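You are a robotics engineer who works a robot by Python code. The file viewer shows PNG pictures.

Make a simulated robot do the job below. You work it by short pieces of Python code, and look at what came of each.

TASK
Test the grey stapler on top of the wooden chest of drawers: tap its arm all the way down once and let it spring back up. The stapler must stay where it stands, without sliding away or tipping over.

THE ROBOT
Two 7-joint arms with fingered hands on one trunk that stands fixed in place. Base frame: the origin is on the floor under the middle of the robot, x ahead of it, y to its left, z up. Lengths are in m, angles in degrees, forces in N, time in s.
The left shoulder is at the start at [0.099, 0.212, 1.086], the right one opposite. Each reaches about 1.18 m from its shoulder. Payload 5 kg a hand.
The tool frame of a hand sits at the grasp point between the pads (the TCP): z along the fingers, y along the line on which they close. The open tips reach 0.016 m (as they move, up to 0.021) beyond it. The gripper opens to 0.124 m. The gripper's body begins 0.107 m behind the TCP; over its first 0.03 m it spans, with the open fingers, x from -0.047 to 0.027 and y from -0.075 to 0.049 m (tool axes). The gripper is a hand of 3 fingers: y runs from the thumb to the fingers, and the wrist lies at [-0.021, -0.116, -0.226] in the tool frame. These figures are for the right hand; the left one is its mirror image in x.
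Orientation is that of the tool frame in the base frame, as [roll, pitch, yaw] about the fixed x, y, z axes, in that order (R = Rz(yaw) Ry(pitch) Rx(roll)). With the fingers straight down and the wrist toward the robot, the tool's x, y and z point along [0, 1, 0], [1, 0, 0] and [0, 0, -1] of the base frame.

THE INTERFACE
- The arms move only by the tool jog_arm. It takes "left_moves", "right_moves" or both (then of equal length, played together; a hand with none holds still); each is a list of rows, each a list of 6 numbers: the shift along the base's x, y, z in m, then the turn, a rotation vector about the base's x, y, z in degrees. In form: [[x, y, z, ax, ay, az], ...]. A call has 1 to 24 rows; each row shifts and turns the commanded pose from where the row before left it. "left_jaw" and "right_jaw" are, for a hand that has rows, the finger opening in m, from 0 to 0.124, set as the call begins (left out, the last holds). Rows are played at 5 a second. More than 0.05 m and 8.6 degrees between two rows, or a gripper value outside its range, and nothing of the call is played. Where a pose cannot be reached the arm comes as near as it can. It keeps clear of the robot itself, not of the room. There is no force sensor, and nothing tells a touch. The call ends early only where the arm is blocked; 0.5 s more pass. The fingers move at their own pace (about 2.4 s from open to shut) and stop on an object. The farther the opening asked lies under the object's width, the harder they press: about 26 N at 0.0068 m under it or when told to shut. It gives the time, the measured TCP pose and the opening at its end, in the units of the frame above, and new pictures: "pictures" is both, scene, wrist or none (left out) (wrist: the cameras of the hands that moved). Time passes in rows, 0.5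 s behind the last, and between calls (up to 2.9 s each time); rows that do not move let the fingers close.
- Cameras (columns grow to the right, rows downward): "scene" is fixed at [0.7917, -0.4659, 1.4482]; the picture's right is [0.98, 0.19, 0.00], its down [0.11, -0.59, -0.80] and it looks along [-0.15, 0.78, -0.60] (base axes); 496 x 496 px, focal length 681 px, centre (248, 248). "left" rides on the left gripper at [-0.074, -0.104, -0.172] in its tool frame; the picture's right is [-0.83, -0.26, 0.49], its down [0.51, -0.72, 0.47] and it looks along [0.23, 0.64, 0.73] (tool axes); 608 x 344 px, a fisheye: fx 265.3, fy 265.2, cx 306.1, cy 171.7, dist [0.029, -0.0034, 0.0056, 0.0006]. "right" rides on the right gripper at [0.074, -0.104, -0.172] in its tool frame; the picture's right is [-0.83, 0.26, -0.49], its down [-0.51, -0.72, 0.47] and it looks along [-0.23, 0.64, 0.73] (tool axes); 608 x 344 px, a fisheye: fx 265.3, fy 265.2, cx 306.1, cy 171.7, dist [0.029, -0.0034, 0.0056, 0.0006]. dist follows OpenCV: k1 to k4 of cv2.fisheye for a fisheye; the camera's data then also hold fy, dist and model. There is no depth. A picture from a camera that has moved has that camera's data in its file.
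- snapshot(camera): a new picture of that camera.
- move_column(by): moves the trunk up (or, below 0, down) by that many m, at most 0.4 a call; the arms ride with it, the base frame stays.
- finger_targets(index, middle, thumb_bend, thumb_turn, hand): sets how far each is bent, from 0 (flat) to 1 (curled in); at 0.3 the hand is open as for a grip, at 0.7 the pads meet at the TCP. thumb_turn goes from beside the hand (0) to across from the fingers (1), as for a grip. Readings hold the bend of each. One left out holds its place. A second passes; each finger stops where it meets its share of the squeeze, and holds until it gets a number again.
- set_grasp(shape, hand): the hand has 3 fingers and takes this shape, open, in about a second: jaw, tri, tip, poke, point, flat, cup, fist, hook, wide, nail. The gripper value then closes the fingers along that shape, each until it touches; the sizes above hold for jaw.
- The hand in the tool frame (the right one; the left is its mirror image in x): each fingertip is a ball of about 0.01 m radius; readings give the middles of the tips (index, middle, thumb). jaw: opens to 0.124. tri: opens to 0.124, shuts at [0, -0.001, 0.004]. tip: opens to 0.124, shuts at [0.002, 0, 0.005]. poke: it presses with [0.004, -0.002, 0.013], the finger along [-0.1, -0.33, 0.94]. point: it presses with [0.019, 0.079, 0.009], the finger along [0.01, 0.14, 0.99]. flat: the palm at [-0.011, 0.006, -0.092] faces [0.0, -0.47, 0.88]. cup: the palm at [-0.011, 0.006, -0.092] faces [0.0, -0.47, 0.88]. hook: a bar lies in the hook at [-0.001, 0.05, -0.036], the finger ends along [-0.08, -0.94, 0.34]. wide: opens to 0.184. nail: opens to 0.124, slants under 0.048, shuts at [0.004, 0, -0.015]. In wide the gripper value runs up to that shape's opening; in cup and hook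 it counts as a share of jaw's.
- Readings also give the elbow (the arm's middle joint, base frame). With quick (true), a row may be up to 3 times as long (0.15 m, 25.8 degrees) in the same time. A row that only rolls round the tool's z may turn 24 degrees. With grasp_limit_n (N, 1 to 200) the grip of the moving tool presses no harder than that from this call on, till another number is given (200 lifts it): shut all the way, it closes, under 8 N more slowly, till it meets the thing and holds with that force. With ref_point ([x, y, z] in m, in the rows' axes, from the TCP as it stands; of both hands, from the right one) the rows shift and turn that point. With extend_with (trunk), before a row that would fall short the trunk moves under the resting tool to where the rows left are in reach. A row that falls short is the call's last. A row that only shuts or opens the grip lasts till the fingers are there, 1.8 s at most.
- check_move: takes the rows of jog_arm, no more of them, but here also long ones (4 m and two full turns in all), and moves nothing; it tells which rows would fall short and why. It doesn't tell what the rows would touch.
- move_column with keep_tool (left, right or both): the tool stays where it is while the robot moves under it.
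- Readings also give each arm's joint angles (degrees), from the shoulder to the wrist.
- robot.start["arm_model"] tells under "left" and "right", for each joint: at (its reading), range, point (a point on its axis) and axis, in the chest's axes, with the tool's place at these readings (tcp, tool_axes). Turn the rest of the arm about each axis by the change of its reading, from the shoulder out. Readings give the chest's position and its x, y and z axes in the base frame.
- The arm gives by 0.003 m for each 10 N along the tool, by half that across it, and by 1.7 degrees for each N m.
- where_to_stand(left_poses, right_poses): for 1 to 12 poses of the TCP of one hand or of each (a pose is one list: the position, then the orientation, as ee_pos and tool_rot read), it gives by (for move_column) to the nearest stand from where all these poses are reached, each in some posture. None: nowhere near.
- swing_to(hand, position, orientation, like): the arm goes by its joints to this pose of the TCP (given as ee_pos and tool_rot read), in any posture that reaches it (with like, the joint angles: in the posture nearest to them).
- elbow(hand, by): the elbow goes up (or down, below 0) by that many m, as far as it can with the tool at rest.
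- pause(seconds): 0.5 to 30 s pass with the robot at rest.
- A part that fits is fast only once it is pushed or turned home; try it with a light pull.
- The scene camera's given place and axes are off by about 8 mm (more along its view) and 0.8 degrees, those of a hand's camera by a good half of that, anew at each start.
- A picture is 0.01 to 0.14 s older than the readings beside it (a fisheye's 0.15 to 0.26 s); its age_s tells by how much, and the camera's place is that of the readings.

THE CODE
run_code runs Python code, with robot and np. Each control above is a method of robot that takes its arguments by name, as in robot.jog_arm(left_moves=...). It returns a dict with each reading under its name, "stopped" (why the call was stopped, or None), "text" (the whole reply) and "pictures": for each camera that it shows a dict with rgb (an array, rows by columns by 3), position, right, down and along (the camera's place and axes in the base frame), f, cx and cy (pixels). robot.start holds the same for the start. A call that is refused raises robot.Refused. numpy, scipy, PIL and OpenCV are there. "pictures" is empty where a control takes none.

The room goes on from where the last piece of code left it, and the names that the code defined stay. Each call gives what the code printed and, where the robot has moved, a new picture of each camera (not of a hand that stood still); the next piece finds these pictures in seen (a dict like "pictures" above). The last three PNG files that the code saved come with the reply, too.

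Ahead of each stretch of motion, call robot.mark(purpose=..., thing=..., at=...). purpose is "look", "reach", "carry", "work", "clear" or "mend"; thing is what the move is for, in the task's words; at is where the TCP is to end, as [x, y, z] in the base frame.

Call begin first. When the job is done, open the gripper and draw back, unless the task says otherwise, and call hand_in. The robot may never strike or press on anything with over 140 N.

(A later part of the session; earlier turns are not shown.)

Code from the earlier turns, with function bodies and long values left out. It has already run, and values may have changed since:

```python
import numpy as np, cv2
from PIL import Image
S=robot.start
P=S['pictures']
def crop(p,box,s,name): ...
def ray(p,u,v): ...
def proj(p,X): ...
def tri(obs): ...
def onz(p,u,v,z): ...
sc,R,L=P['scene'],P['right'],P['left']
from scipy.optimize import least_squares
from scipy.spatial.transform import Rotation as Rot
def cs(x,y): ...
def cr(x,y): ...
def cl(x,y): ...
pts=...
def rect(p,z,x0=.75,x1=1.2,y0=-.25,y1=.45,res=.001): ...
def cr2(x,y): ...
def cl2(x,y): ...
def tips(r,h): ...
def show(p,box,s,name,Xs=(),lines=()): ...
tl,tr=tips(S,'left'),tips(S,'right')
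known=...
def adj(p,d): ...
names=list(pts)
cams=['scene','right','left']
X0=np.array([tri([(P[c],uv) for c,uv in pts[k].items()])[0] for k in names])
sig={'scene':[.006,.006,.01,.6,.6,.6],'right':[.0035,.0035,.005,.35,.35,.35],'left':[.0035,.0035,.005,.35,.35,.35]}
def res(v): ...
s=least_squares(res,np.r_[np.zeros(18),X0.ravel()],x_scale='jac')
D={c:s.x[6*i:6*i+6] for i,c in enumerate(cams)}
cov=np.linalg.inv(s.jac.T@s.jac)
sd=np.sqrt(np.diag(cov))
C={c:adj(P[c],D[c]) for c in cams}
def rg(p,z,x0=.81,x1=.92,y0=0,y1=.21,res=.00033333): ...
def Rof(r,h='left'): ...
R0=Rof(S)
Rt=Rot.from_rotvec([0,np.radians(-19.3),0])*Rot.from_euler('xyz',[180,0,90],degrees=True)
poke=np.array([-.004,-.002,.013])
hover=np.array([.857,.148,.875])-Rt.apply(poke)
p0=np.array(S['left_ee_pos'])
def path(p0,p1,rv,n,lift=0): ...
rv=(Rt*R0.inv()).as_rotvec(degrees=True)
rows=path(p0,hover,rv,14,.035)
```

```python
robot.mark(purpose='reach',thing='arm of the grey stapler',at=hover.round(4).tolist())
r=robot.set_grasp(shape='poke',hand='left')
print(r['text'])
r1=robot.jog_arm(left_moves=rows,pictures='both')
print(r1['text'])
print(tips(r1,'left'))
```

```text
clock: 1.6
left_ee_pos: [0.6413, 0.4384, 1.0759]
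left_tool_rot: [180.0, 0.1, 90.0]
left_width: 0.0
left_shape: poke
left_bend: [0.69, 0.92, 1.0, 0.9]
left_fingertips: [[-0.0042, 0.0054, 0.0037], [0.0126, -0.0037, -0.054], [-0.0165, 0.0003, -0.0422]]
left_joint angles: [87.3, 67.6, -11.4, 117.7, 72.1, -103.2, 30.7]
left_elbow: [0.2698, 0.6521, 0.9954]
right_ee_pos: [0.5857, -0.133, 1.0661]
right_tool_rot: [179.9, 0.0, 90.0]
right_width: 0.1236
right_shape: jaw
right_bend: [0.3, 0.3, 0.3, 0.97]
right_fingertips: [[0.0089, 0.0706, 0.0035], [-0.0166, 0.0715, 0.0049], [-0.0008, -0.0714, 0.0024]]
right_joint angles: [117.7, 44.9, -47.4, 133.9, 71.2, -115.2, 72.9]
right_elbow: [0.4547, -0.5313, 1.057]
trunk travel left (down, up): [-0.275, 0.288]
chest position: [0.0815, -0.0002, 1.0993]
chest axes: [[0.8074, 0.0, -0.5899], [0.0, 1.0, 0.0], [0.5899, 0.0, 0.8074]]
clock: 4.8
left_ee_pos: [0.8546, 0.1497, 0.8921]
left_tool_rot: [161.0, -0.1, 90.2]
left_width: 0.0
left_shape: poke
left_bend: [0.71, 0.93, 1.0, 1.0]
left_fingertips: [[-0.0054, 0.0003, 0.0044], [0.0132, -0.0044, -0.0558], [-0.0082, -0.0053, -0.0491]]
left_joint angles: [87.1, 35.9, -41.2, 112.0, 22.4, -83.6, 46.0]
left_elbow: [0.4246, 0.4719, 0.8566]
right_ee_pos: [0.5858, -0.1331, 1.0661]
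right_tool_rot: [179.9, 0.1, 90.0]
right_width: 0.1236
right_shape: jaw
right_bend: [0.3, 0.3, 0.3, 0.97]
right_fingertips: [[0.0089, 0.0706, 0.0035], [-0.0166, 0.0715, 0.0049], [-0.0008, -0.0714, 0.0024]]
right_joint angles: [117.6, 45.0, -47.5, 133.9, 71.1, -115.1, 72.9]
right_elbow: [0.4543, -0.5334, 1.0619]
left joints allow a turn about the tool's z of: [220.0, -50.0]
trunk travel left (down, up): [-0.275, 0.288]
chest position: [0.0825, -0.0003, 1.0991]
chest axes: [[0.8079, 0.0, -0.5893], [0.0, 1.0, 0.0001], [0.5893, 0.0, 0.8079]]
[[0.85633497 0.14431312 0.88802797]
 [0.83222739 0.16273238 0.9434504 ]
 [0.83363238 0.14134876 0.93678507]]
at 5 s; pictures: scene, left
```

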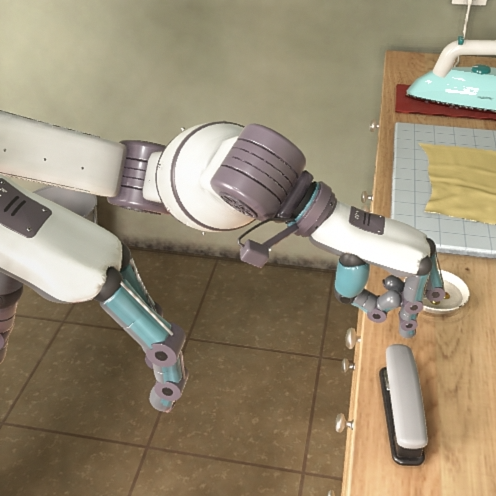

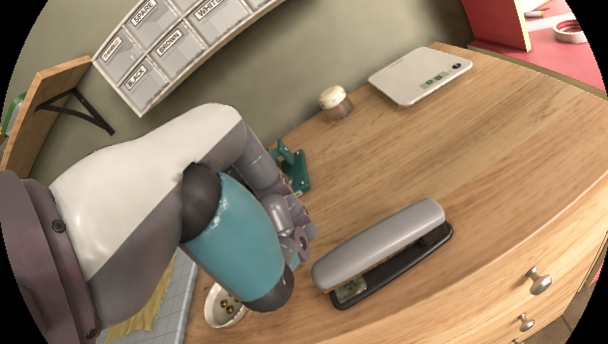

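```python
sl=robot.snapshot(camera='left');ss=robot.snapshot(camera='scene');sr=robot.snapshot(camera='right')
print(sl['text']);print(sl.keys())
L1=adj(sl['pictures']['left'],D['left']);S1=adj(ss['pictures']['scene'],D['scene']);R1=adj(sr['pictures']['right'],D['right'])
print(sl['pictures']['left']['position'],r1['pictures']['left']['position'])
T=tips(sl,'left') if 'left_ee_pos' in sl else tips(r1,'left')
print(T)
show(L1,(280,180,470,320),6,'a.png',T[:1])
show(S1,(350,270,460,480),5,'b.png',T[:1])
show(R1,(100,20,260,160),6,'c.png',T[:1])
```

```text
taken
dict_keys(['stopped', 'text', 'taken', 'pictures'])
[0.7016 0.0762 1.0201] [0.7016 0.0762 1.0201]
[[0.85633497 0.14431312 0.88802797]
 [0.83222739 0.16273238 0.9434504 ]
 [0.83363238 0.14134876 0.93678507]]
at 5 s; pictures: a.png, b.png, c.png
```

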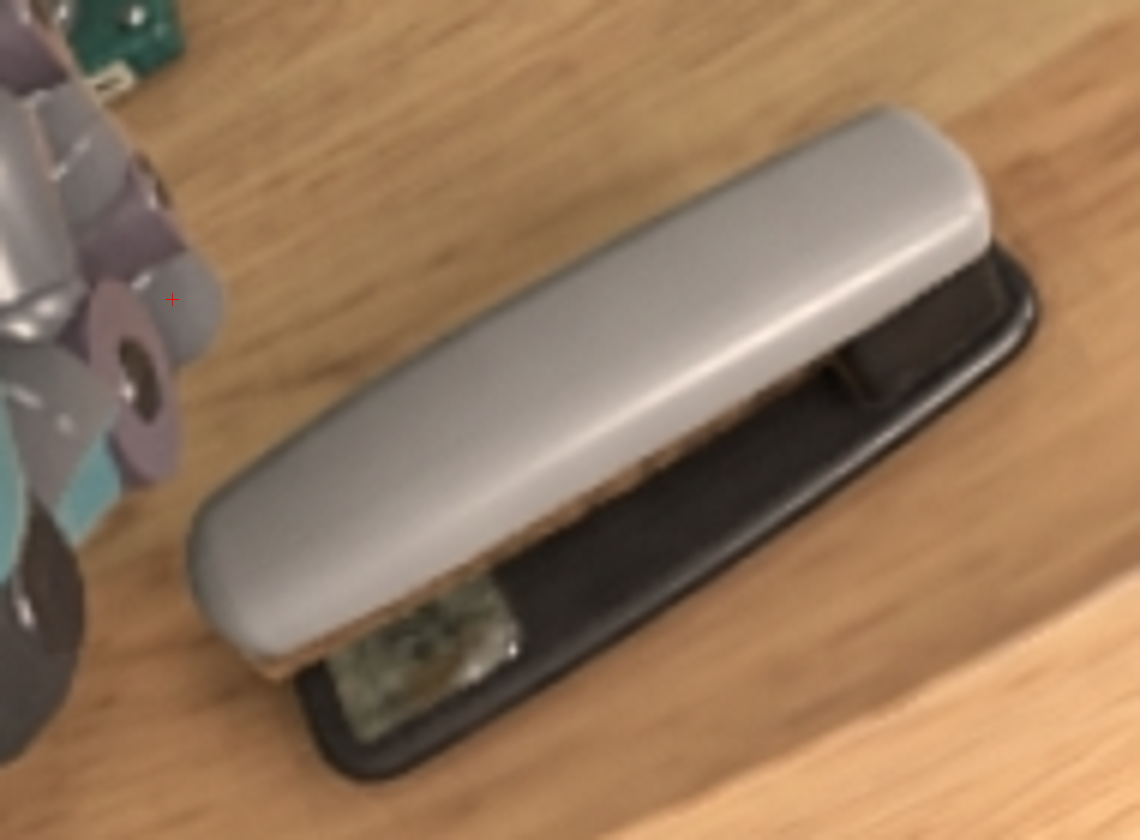

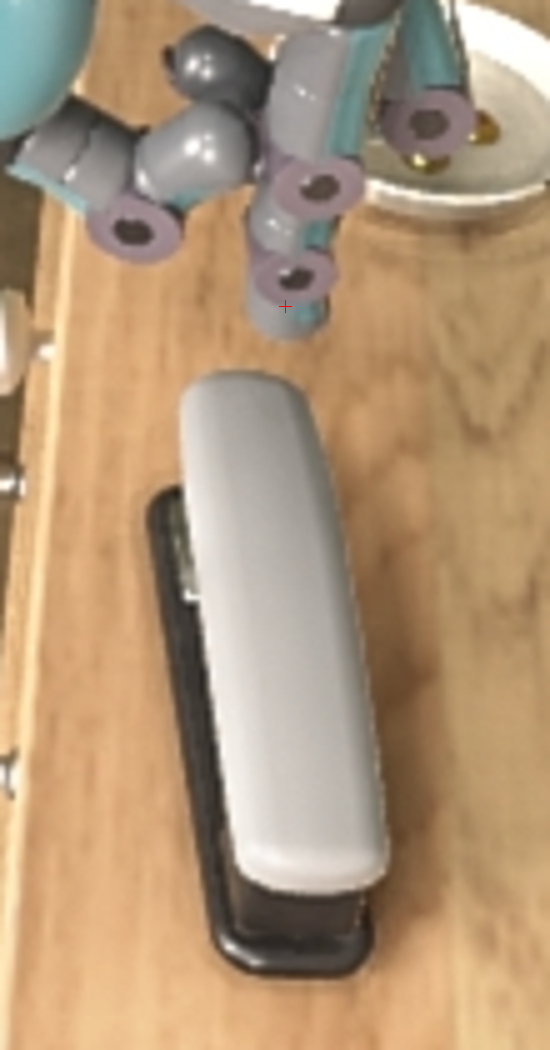

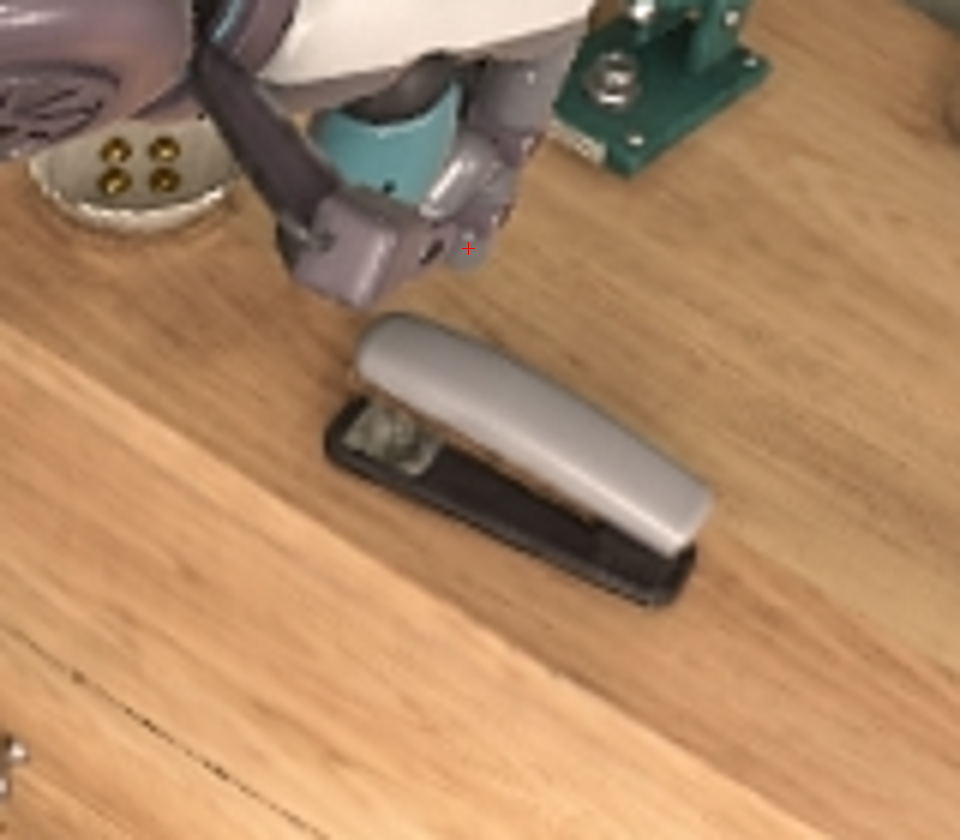

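```python
c1=lambda x,y:(280+x/6-.5,180+y/6-.5)
c0=lambda x,y:(425+x/10-.5,60+y/10-.5)
cR=lambda x,y:(140+x/10-.5,55+y/10-.5)
print('nose',tri([(L1,c1(278,680)),(C['left'],c0(265,553))]))
print('anvil f',tri([(L1,c1(372,742)),(C['left'],c0(285,647)),(C['right'],cR(172,385))]))
print('anvil r',tri([(L1,c1(520,652)),(C['left'],c0(392,578)),(C['right'],cR(295,440))]))
ax=np.array([-.148,.989,0]);ax/=np.linalg.norm(ax);sd_=np.array([ax[1],-ax[0],0]);O=np.array([.8555,.158,0])
def W(s,w,z): return O+s*ax+w*sd_+[0,0,z]
def side(p,w,s0=-.14,s1=.04,z0=.77,z1=.86,res=.0002):
    ss_=np.arange(s1,s0,-res);zs=np.arange(z1,z0,-res);Z,Sg=np.meshgrid(zs,ss_,indexing='ij')
    X=O+w*sd_+Sg.reshape(-1,1)*ax+Z.reshape(-1,1)*np.array([0,0,1])
    uv=proj(p,X).astype(np.float32)
    im=cv2.remap(p['rgb'],uv[:,0].reshape(Z.shape),uv[:,1].reshape(Z.shape),cv2.INTER_CUBIC)
    for z in np.arange(z0,z1,.01):
        r=int(round((z1-z)/res));cv2.putText(im,'%.2f'%z,(0,r+3),0,.35,(0,0,255))
        for s in np.arange(s0,s1,.01): cv2.circle(im,(int(round((s1-s)/res)),r),1,(0,0,255),-1)
    for s in np.arange(s0,s1,.02): cv2.putText(im,'%.2f'%s,(int(round((s1-s)/res))-12,10),0,.35,(0,0,255))
    return im
Image.fromarray(np.vstack([side(L1,-.012),side(C['left'],-.012),side(C['right'],-.012)])).save('a.png')
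Image.fromarray(np.vstack([side(L1,.010),side(C['left'],.010),side(C['right'],.010)])).save('b.png')
Image.fromarray(np.vstack([rg(L1,.785),rg(L1,.832),rg(S1,.832)])).save('c.png')
```

```text
nose (array([0.8419, 0.1719, 0.8188]), [[-0.8, -1.8], [0.5, 0.8]])
anvil f (array([0.8406, 0.1707, 0.7897]), [[-1.2, -0.9], [0.4, 0.5], [0.2, 0.2]])
anvil r (array([0.8445, 0.1404, 0.7888]), [[-0.3, -0.0], [-0.3, -0.6], [-0.4, 0.6]])
at 5 s; pictures: a.png, b.png, c.png
```

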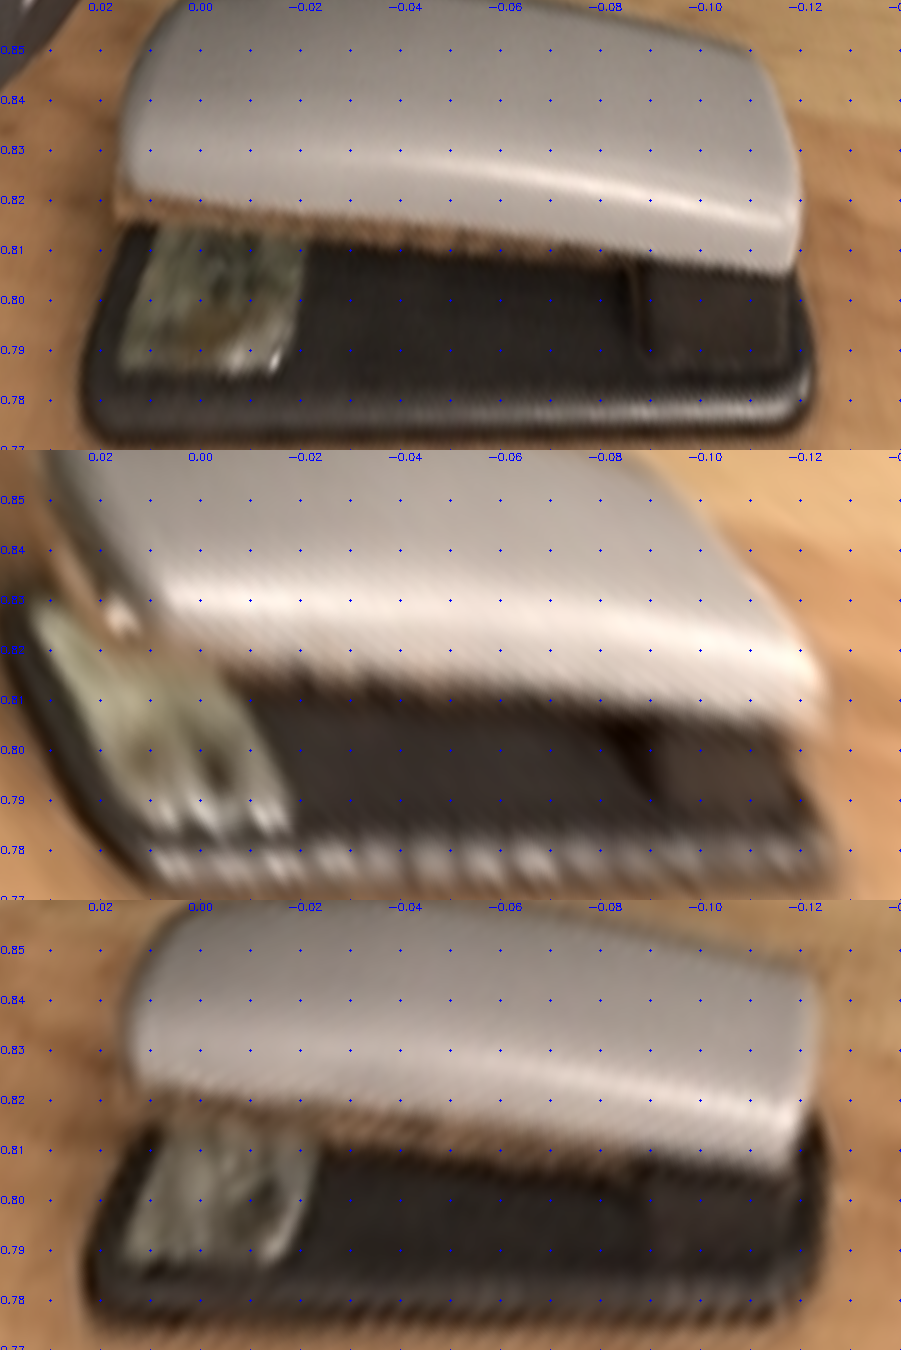

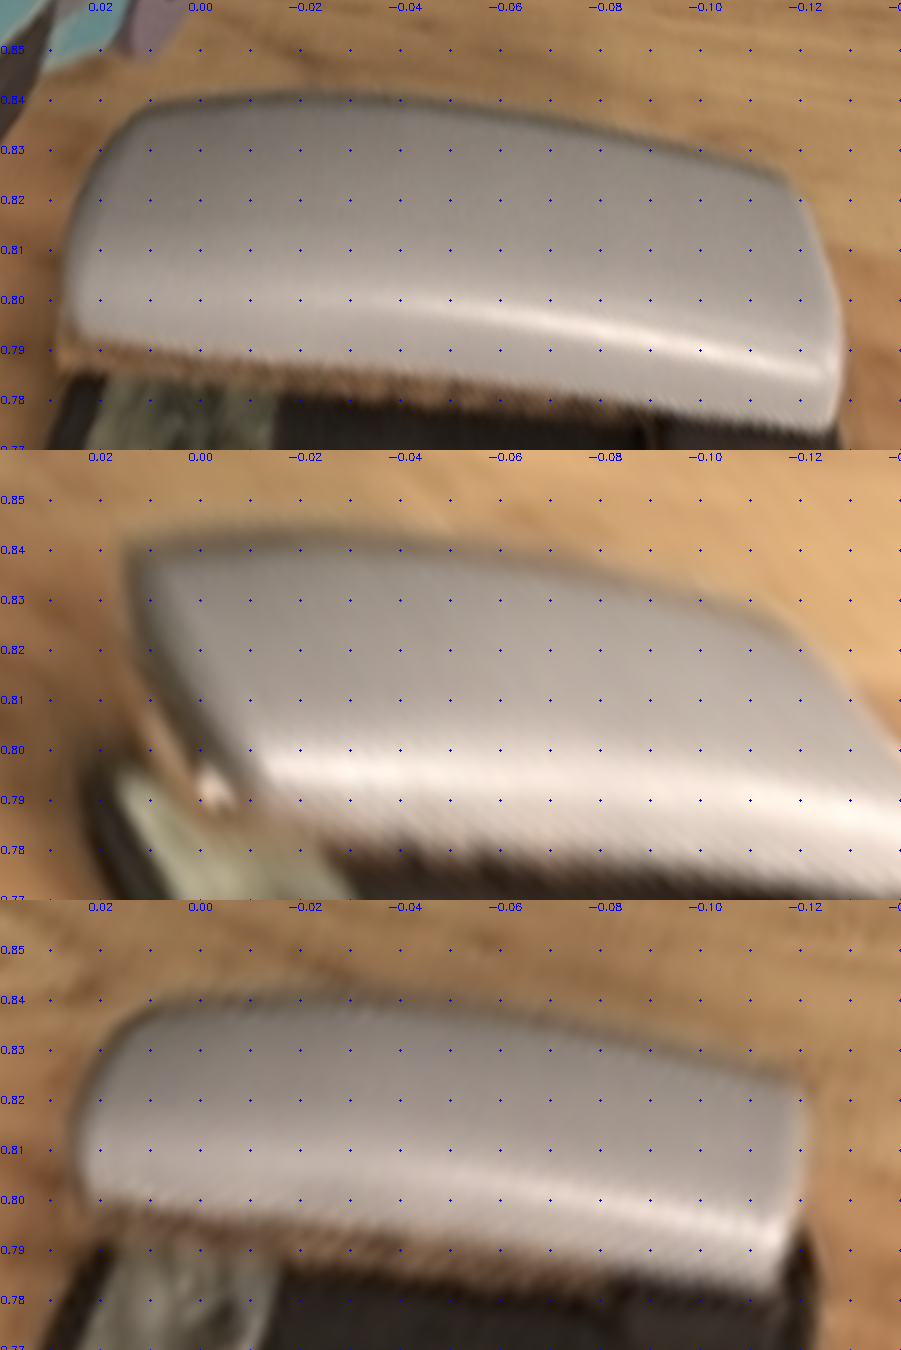

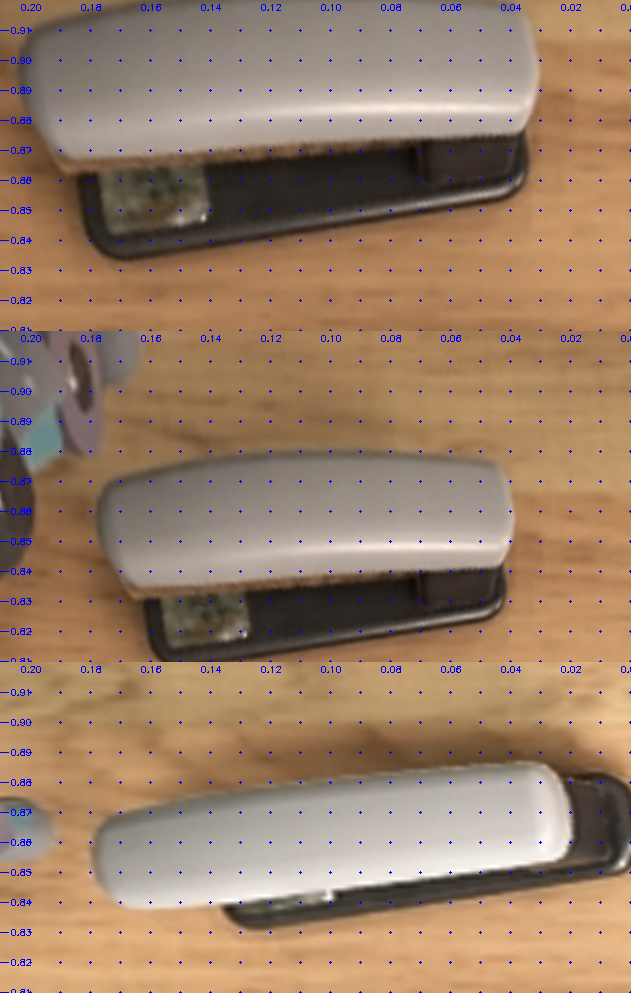

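```python
q=robot.snapshot(camera='left');print(q['pictures']['left']['position'],q['pictures']['left']['along'],sl['pictures']['left']['along'])
print(robot.check_move(left_moves=[[0,0,0,0,0,0]])['text'])
print(seen['left']['position'])
```

```text
[0.7016 0.0762 1.0201] [ 0.8427  0.2376 -0.4831] [ 0.8427  0.2376 -0.4831]
every row is in reach
left fingertips at the last pose, as now bent (base frame): [[0.856, 0.147, 0.884], [0.832, 0.165, 0.94], [0.833, 0.144, 0.933]]
[0.7016 0.0762 1.0201]
at 5 s; pictures: scene
```

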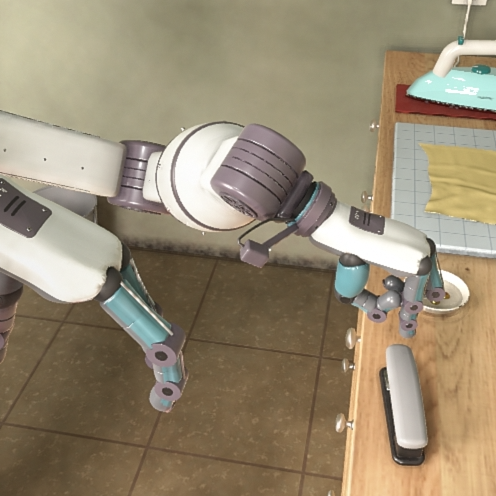

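```python
wp=np.array([[.8563,.1466,.8838],[.8566,.1464,.876],[.857,.1462,.864],[.8573,.1461,.853],[.8571,.1475,.844],[.8569,.1492,.836],[.8567,.1504,.829],[.8567,.1506,.823],[.8567,.1506,.819]])
cmd=hover+wp[-1]-wp[0]
robot.mark(purpose='work',thing='arm of the grey stapler',at=cmd.round(4).tolist())
r2=robot.jog_arm(left_moves=np.hstack([np.diff(wp,axis=0),np.zeros((8,3))]).tolist(),pictures='both')
print(r2['text']);print('cmd',cmd,'tip',tips(r2,'left')[0])
L2=adj(robot.snapshot(camera='left')['pictures']['left'],D['left']);S2=adj(robot.snapshot(camera='scene')['pictures']['scene'],D['scene'])
show(L2,(260,150,480,300),5,'a.png',tips(r2,'left')[:1])
show(S2,(350,270,460,480),5,'b.png',tips(r2,'left')[:1])
Image.fromarray(np.vstack([side(L1,-.012),side(L2,-.012),side(L2,.010)])).save('c.png')
```

```text
clock: 6.9
left_ee_pos: [0.8539, 0.1558, 0.8352]
left_tool_rot: [159.8, 0.2, 90.3]
left_width: 0.0
left_shape: poke
left_bend: [0.71, 0.93, 1.0, 1.0]
left_fingertips: [[-0.0041, 0.0018, 0.0042], [0.0132, -0.0044, -0.0558], [-0.0079, -0.0042, -0.0502]]
left_joint angles: [81.8, 37.3, -42.1, 111.6, 18.5, -77.3, 47.8]
left_elbow: [0.4017, 0.4832, 0.8317]
right_ee_pos: [0.5842, -0.1332, 1.0659]
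right_tool_rot: [179.8, 0.0, 90.0]
right_width: 0.1236
right_shape: jaw
right_bend: [0.3, 0.3, 0.3, 0.97]
right_fingertips: [[0.0089, 0.0706, 0.0035], [-0.0166, 0.0715, 0.0049], [-0.0008, -0.0714, 0.0024]]
right_joint angles: [117.7, 44.9, -47.4, 133.9, 71.1, -115.1, 72.9]
right_elbow: [0.4548, -0.5316, 1.0595]
left joints allow a turn about the tool's z of: [230.0, -60.0]
trunk travel left (down, up): [-0.275, 0.288]
chest position: [0.0804, 0.0007, 1.0984]
chest axes: [[0.8087, 0.0002, -0.5883], [0.0, 1.0, 0.0003], [0.5883, -0.0002, 0.8087]]
cmd [0.85499091 0.156      0.82313044] tip [0.85706102 0.15170493 0.8318942 ]
at 7 s; pictures: scene, left, a.png, b.png, c.png
```

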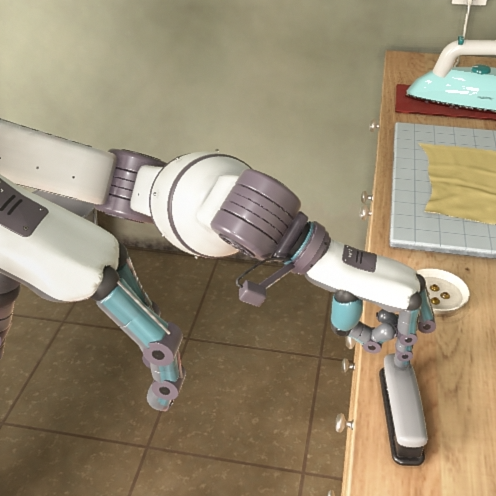

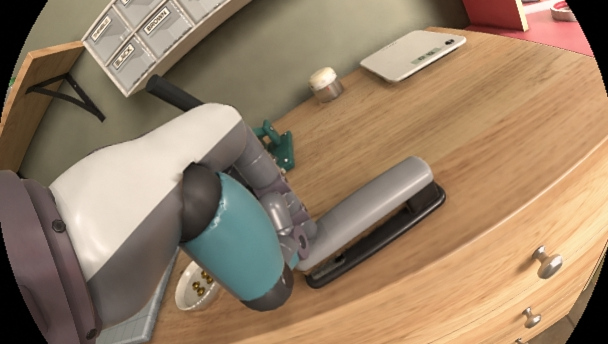

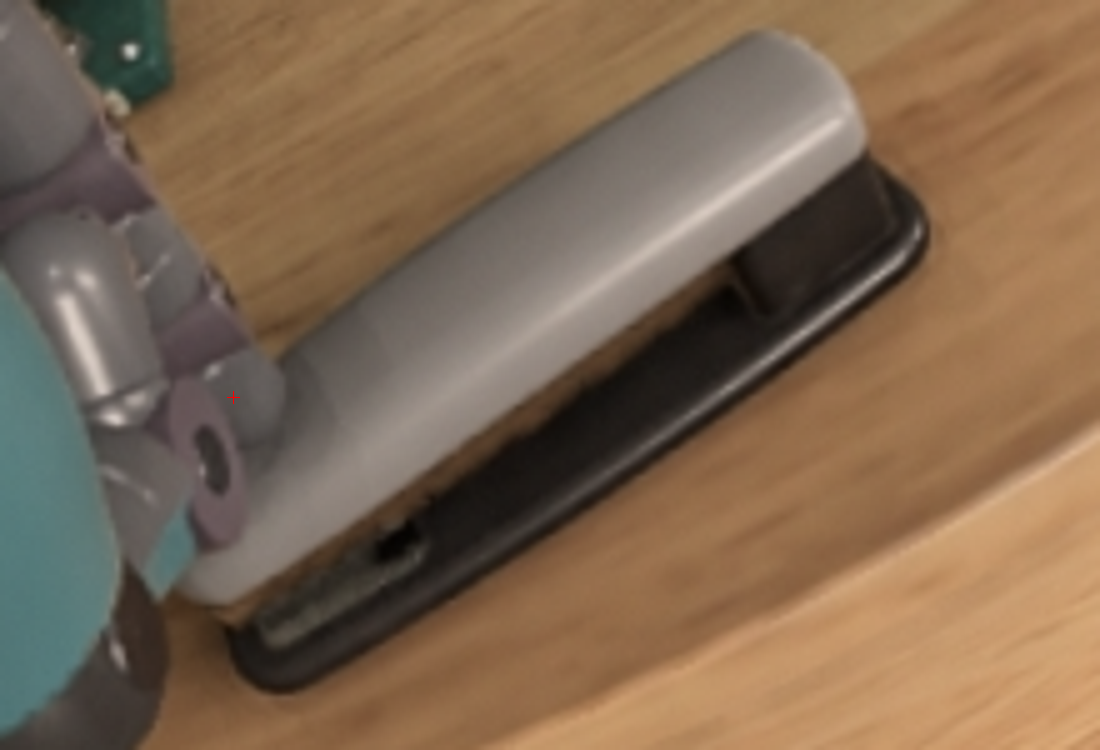

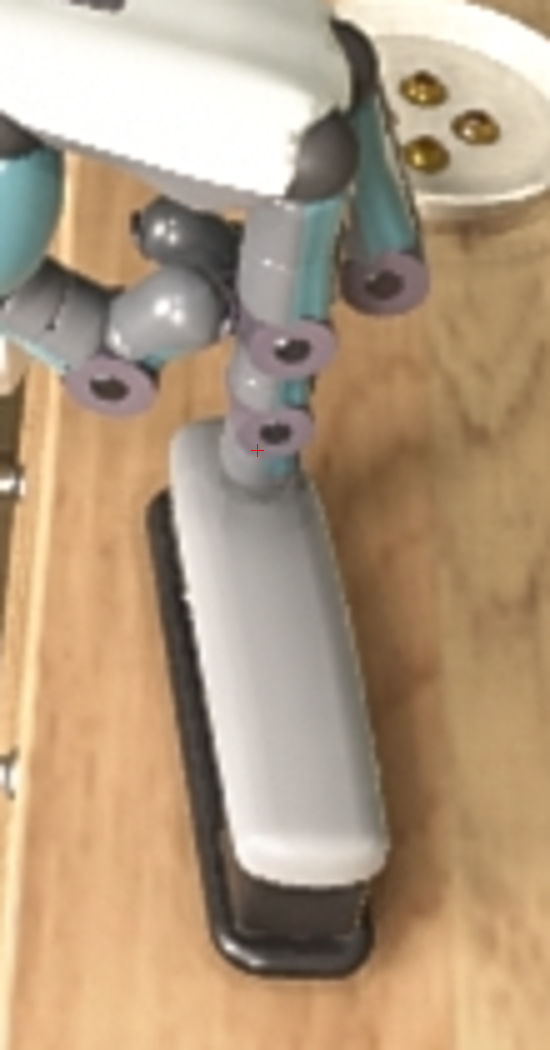

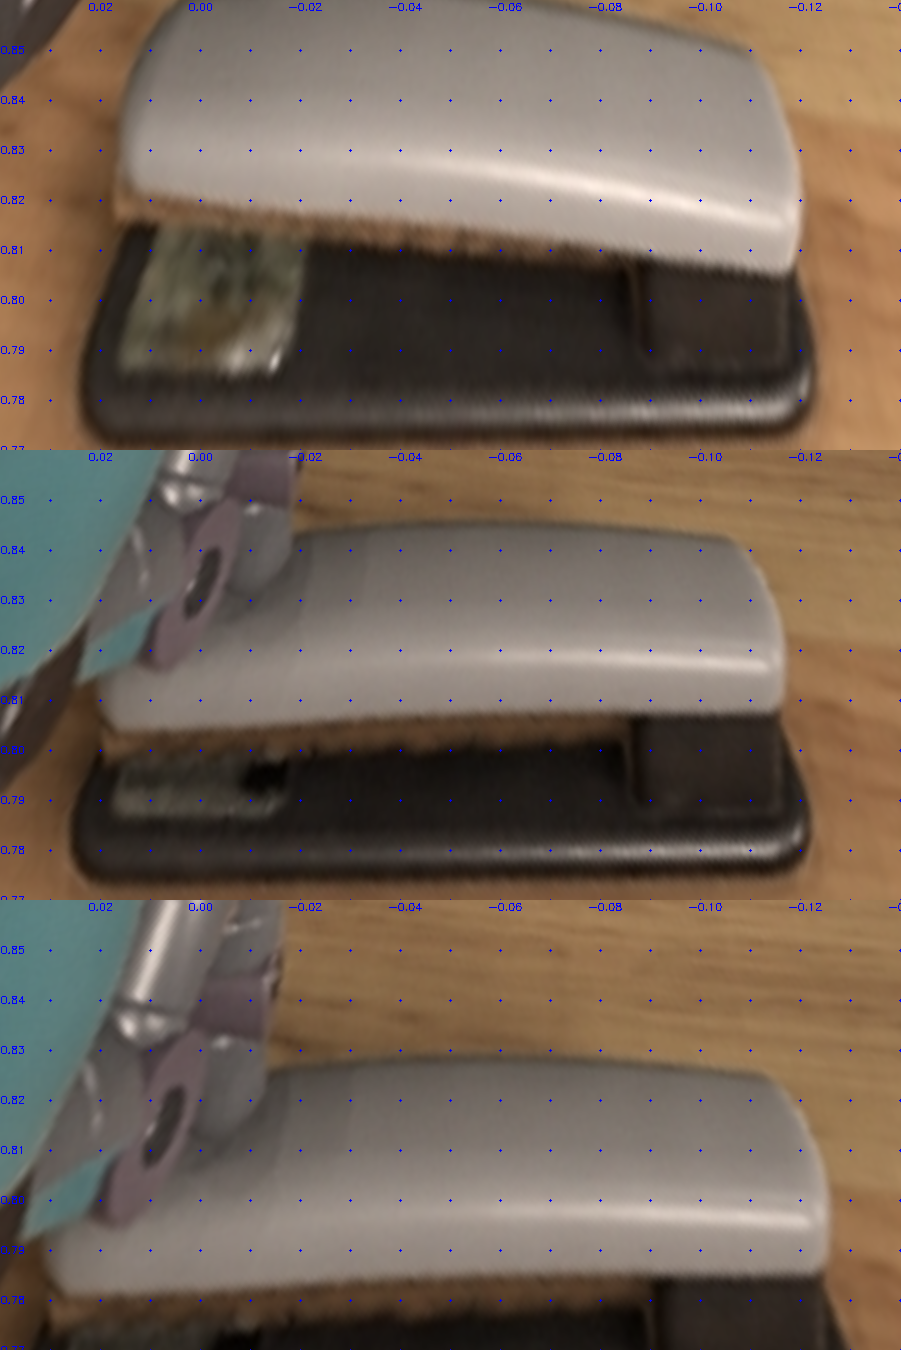

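```python
d=np.array([[0,.0003,-.004,0,0,0]]*3);cmd=cmd+d[:,:3].sum(0)
robot.mark(purpose='work',thing='arm of the grey stapler',at=cmd.round(4).tolist())
r3=robot.jog_arm(left_moves=d.tolist(),pictures='both')
print(r3['text']);print('cmd',cmd,'tip',tips(r3,'left')[0])
L3=adj(robot.snapshot(camera='left')['pictures']['left'],D['left']);S3=adj(robot.snapshot(camera='scene')['pictures']['scene'],D['scene'])
show(L3,(260,150,480,300),5,'a.png',tips(r3,'left')[:1])
show(S3,(350,270,460,480),5,'b.png',tips(r3,'left')[:1])
Image.fromarray(np.vstack([side(L2,-.012),side(L3,-.012)])).save('c.png')
```

```text
clock: 7.8
left_ee_pos: [0.8527, 0.1554, 0.8345]
left_tool_rot: [159.0, 0.7, 90.1]
left_width: 0.0
left_shape: poke
left_bend: [0.7, 0.93, 1.0, 1.0]
left_fingertips: [[-0.0039, 0.0035, 0.0052], [0.0132, -0.0044, -0.0558], [-0.0079, -0.0042, -0.0502]]
left_joint angles: [81.0, 37.5, -41.8, 111.9, 17.7, -76.3, 48.2]
left_elbow: [0.3964, 0.4847, 0.8254]
right_ee_pos: [0.5831, -0.1341, 1.0678]
right_tool_rot: [179.7, 0.0, 89.9]
right_width: 0.1236
right_shape: jaw
right_bend: [0.3, 0.3, 0.3, 0.97]
right_fingertips: [[0.0089, 0.0706, 0.0035], [-0.0166, 0.0715, 0.0049], [-0.0008, -0.0714, 0.0024]]
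right_joint angles: [117.6, 44.9, -47.4, 133.9, 71.1, -115.1, 72.9]
right_elbow: [0.4548, -0.5316, 1.0595]
left joints allow a turn about the tool's z of: [230.0, -60.0]
trunk travel left (down, up): [-0.275, 0.288]
chest position: [0.0786, 0.0004, 1.1009]
chest axes: [[0.8098, 0.0004, -0.5866], [0.0001, 1.0, 0.0008], [0.5866, -0.0007, 0.8098]]
cmd [0.85499091 0.1569     0.81113044] tip [0.85783792 0.15146527 0.83094758]
at 8 s; pictures: scene, a.png, b.png, c.png
```

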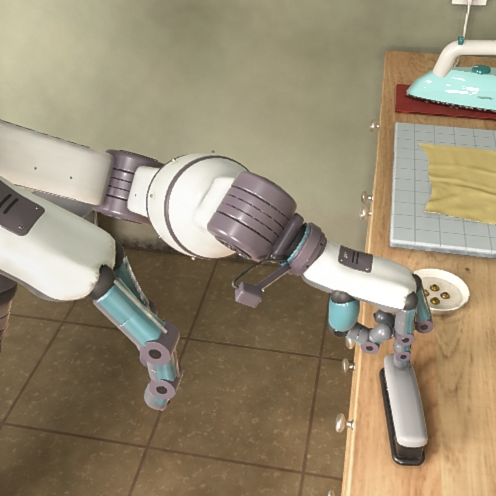

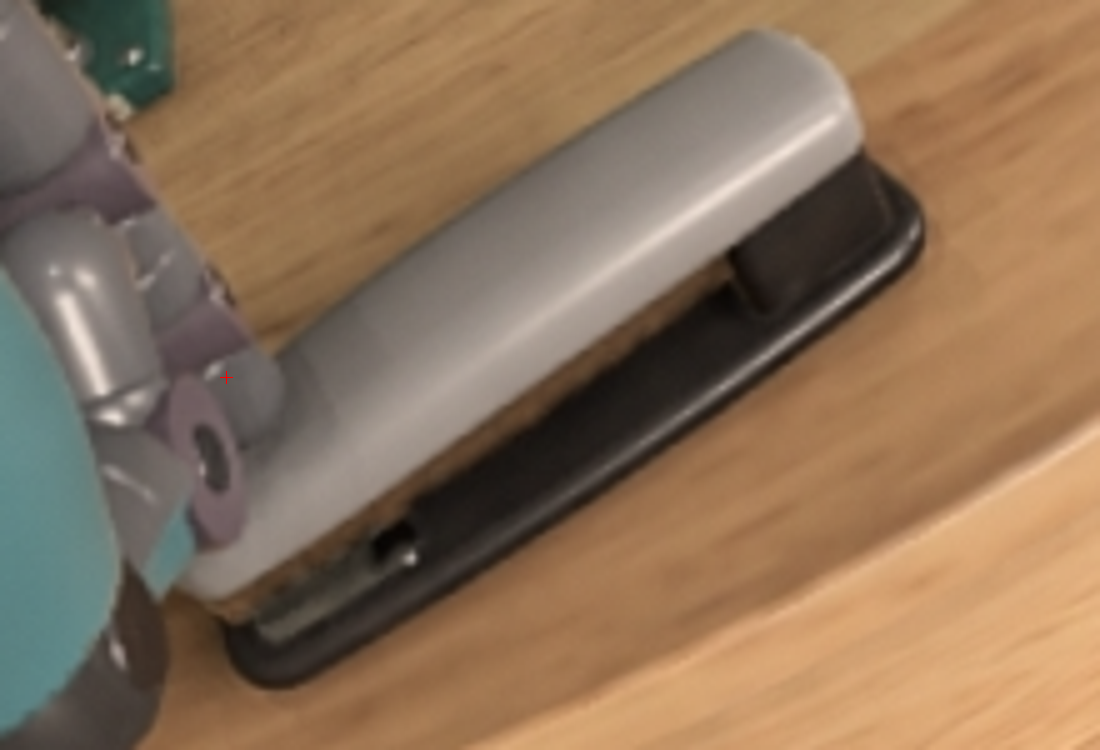

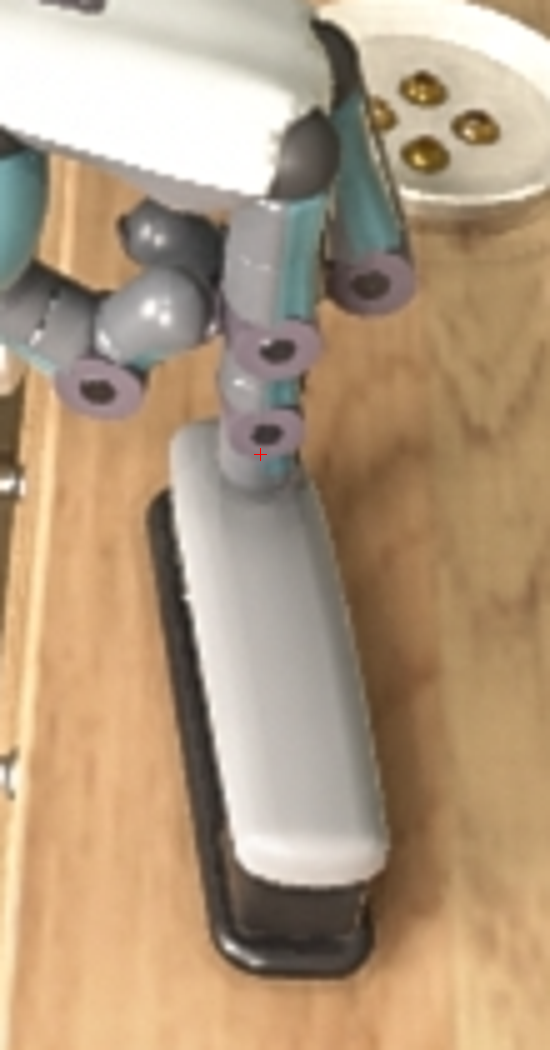

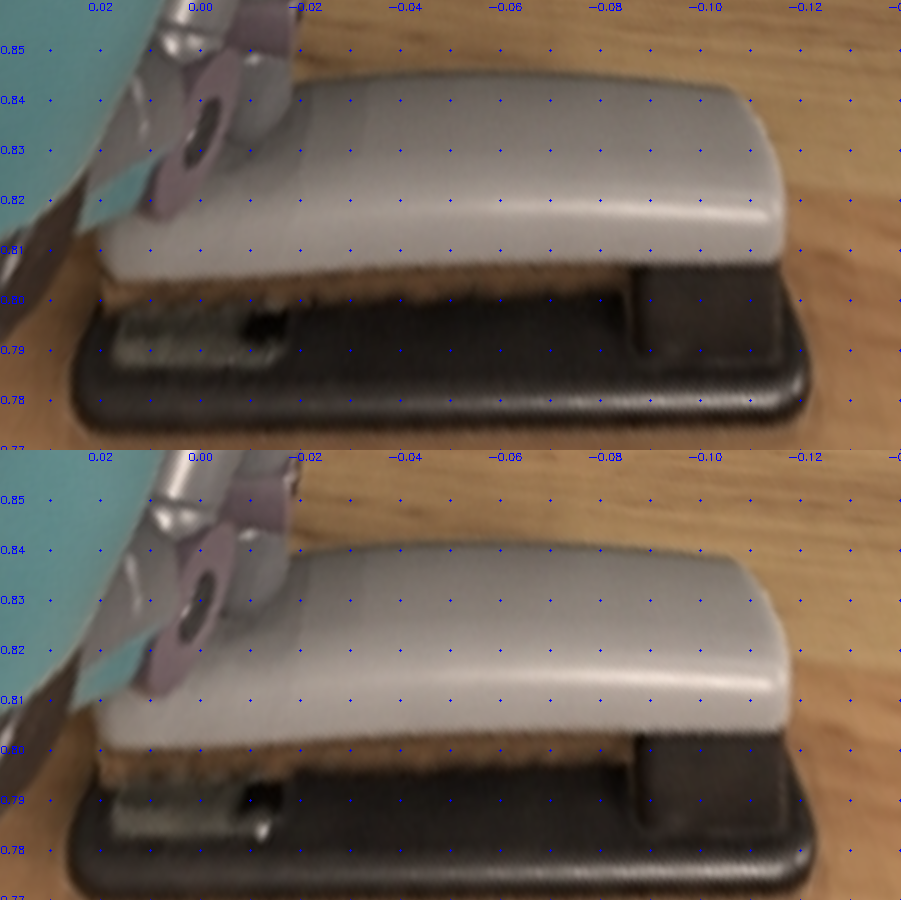

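```python
AM=S['arm_model']['left']
def fk(q,r):
    p=np.array(AM['tcp']);A=np.array(AM['tool_axes']).T
    for i in range(6,-1,-1):
        Rr=Rot.from_rotvec(np.radians(q[i]-AM['at'][i])*np.array(AM['axis'][i])).as_matrix();c=np.array(AM['point'][i])
        p=c+Rr@(p-c);A=Rr@A
    Cx=np.array(r['chest axes']).T
    return np.array(r['chest position'])+Cx@p,Cx@A
for r_ in (S,r1,r2,r3):
    p,A=fk(r_['left_joint angles'],r_);print(p.round(4),r_['left_ee_pos'],Rot.from_matrix(A).as_euler('xyz',degrees=True).round(1),r_['left_tool_rot'])
def Jz(r_):
    q=np.array(r_['left_joint angles']);p=fk(q,r_)[0]
    return np.array([(fk(q+np.eye(7)[i]*.1,r_)[0]-p)[2]/np.radians(.1) for i in range(7)])
print(Jz(S).round(3),Jz(r3).round(3))
def avg(cam,n=6):
    ps=[robot.snapshot(camera=cam)['pictures'][cam] for _ in range(n)]
    p=adj(ps[-1],D[cam]);p['rgb']=np.mean([x['rgb'] for x in ps],0).round().astype(np.uint8);print(cam,ps[-1]['position'],np.std([x['rgb'].astype(float) for x in ps],0).mean());return p
L3a=avg('left');R3=avg('right')
g=dict(L3a);g['rgb']=(255*(L3a['rgb']/255.)**.6).astype(np.uint8)
show(g,(285,230,375,295),12,'a.png')
show(R3,(135,50,235,135),10,'b.png')
Image.fromarray(np.hstack([show(x,(375,335,435,475),6,None) for x in (S1,S2,S3)])).save('c.png')
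```

```text
[0.6402 0.4383 1.0775] [0.6415, 0.4382, 1.0757] [179.9   0.   90. ] [180.0, 0.1, 90.0]
[0.8547 0.1497 0.8919] [0.8546, 0.1497, 0.8921] [161.   -0.2  90.3] [161.0, -0.1, 90.2]
[0.8539 0.1571 0.8352] [0.8539, 0.1558, 0.8352] [159.9   0.3  90.1] [159.8, 0.2, 90.3]
[0.8524 0.1578 0.8371] [0.8527, 0.1554, 0.8345] [159.    0.7  90.1] [159.0, 0.7, 90.1]
[ 0.542  0.142  0.433  0.016 -0.046  0.109  0.013] [ 0.758 -0.037  0.492  0.32  -0.123  0.137  0.019]
left [0.6928 0.084  0.9568] 6.273479361656944
right [ 0.4777 -0.0607  1.238 ] 4.986613847961708
at 8 s; pictures: a.png, b.png, c.png
```

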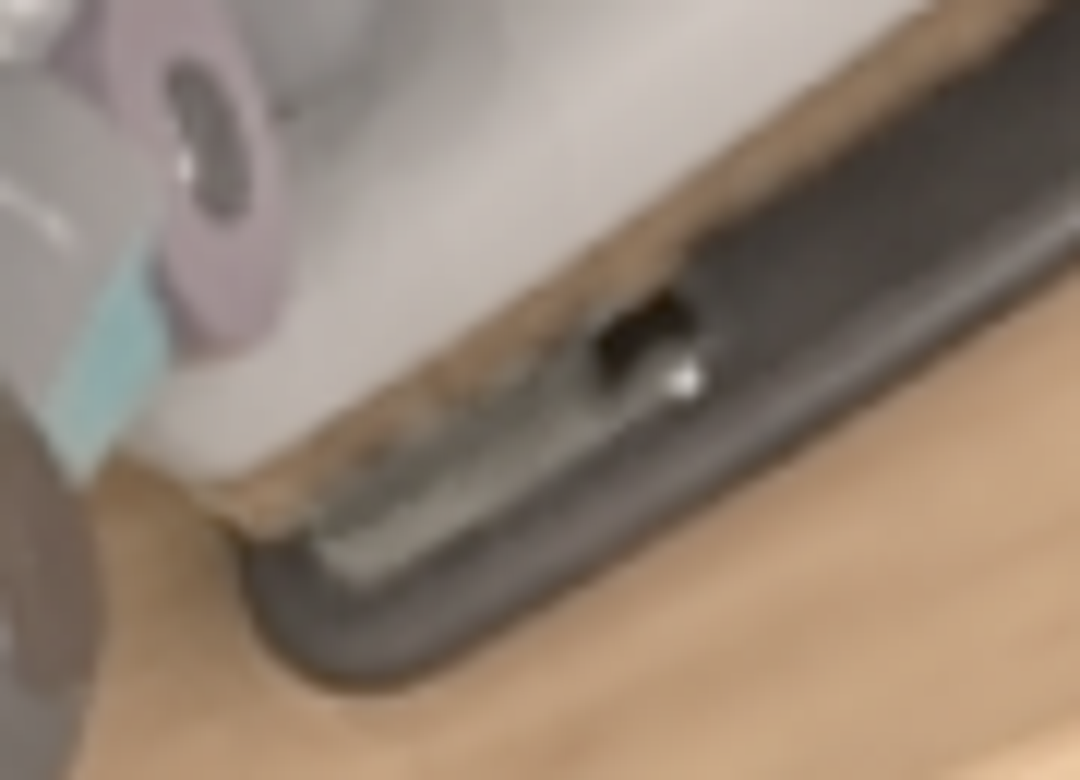

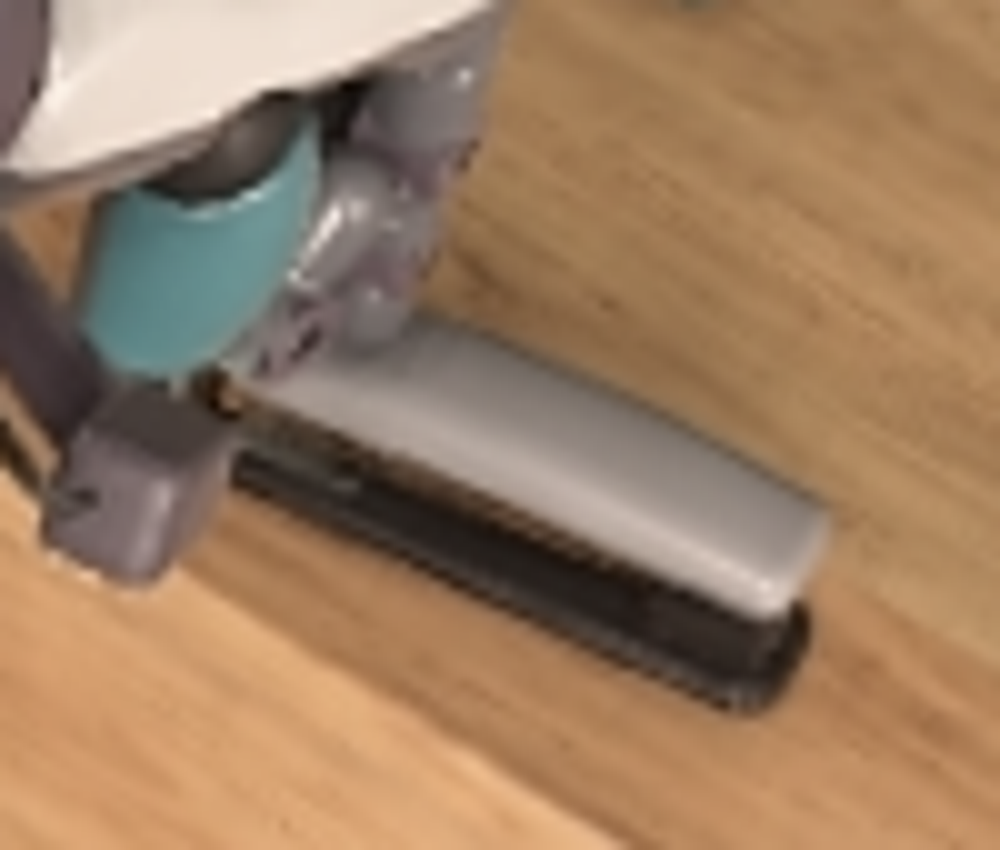

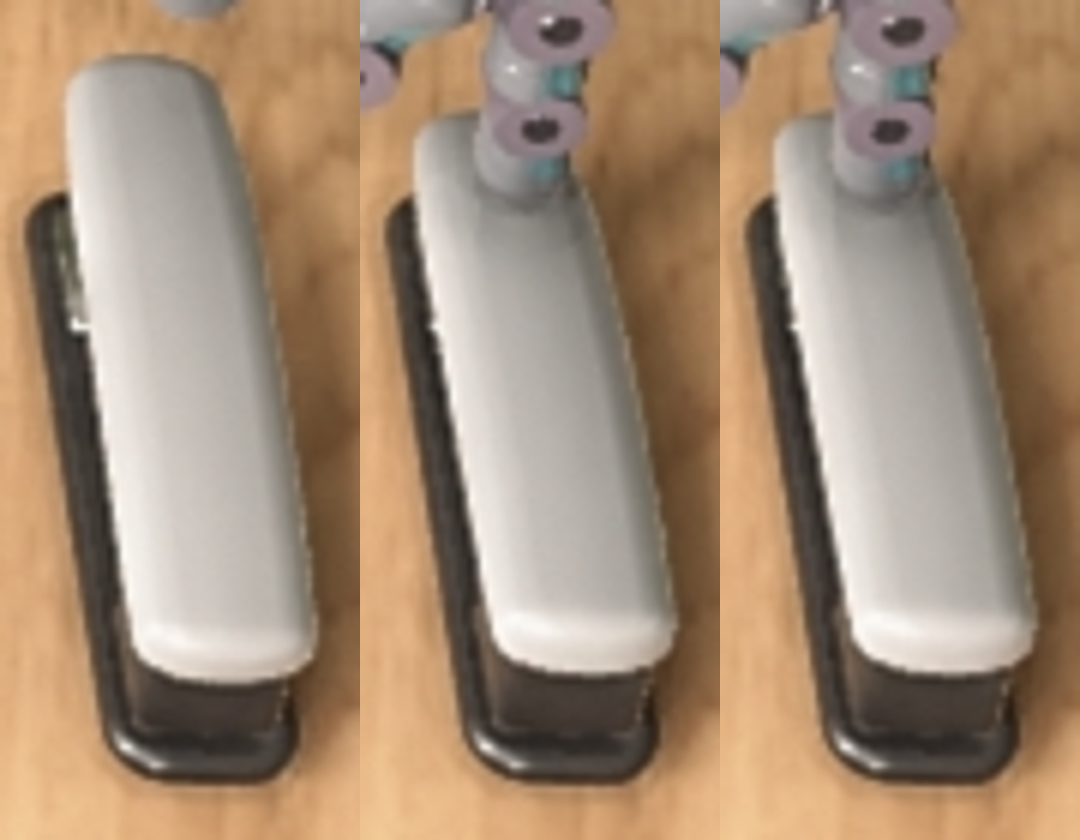

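```python
b0=wp[0]+cmd-hover
up=np.array([b0,[.8567,.1506,.820],[.8568,.1498,.835],[.8572,.1465,.853],[.856,.146,.88],[.845,.152,.915],[.82,.165,.945],[.795,.18,.965],[.782,.187,.972]])
end=cmd+up[-1]-up[0]
robot.mark(purpose='clear',thing='arm of the grey stapler',at=end.round(4).tolist())
r4=robot.jog_arm(left_moves=np.hstack([np.diff(up,axis=0),np.zeros((8,3))]).tolist())
print(r4['stopped'],r4['left_ee_pos'],end)
if r4['stopped'] is None and r4['left_ee_pos'][2]>.95:
    r5=robot.set_grasp(shape='jaw',hand='left');print(r5['text'])
S5=avg('scene',3)
Image.fromarray(np.hstack([show(x,(375,335,435,475),6,None) for x in (sc,S3,S5)])).save('c.png')
def sh(a,b,box):
    f=lambda p:cv2.cvtColor(p['rgb'],cv2.COLOR_RGB2GRAY)[box[1]:box[3],box[0]:box[2]].astype(np.float32)
    return cv2.findTransformECC(f(a),f(b),np.eye(2,3,dtype=np.float32),cv2.MOTION_EUCLIDEAN)[1].round(3)
print('head',sh(sc,S5,(380,338,420,365)),'base',sh(sc,S5,(383,448,430,472)))
```

```text
None [0.7806, 0.1918, 0.9777] [0.78029091 0.1924     0.97613044]
clock: 10.8
left_ee_pos: [0.7806, 0.1917, 0.9778]
left_tool_rot: [160.9, 0.0, 90.3]
left_width: 0.1147
left_shape: jaw
left_bend: [0.31, 0.36, 0.33, 0.98]
left_fingertips: [[-0.0076, 0.0703, 0.0039], [0.0157, 0.0631, 0.0052], [-0.0002, -0.0673, 0.0037]]
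left_joint angles: [89.5, 42.1, -34.6, 123.1, 31.5, -93.0, 46.2]
left_elbow: [0.412, 0.5171, 0.8883]
right_ee_pos: [0.5863, -0.1329, 1.0655]
right_tool_rot: [179.9, 0.0, 90.0]
right_width: 0.1236
right_shape: jaw
right_bend: [0.3, 0.3, 0.3, 0.97]
right_fingertips: [[0.0089, 0.0706, 0.0035], [-0.0166, 0.0715, 0.0049], [-0.0008, -0.0714, 0.0024]]
right_joint angles: [117.7, 44.9, -47.4, 133.9, 71.2, -115.2, 72.9]
right_elbow: [0.4548, -0.5316, 1.0595]
trunk travel left (down, up): [-0.275, 0.288]
chest position: [0.0826, -0.0004, 1.0986]
chest axes: [[0.8074, 0.0, -0.59], [0.0, 1.0, 0.0], [0.59, 0.0, 0.8074]]
scene [ 0.7917 -0.4659  1.4482] 0.7199558855423418
head [[ 1.     0.007 -0.11 ]
 [-0.007  1.     0.214]] base [[ 1.    -0.003  0.028]
 [ 0.003  1.    -0.071]]
at 12 s; pictures: scene, right, left, c.png
```

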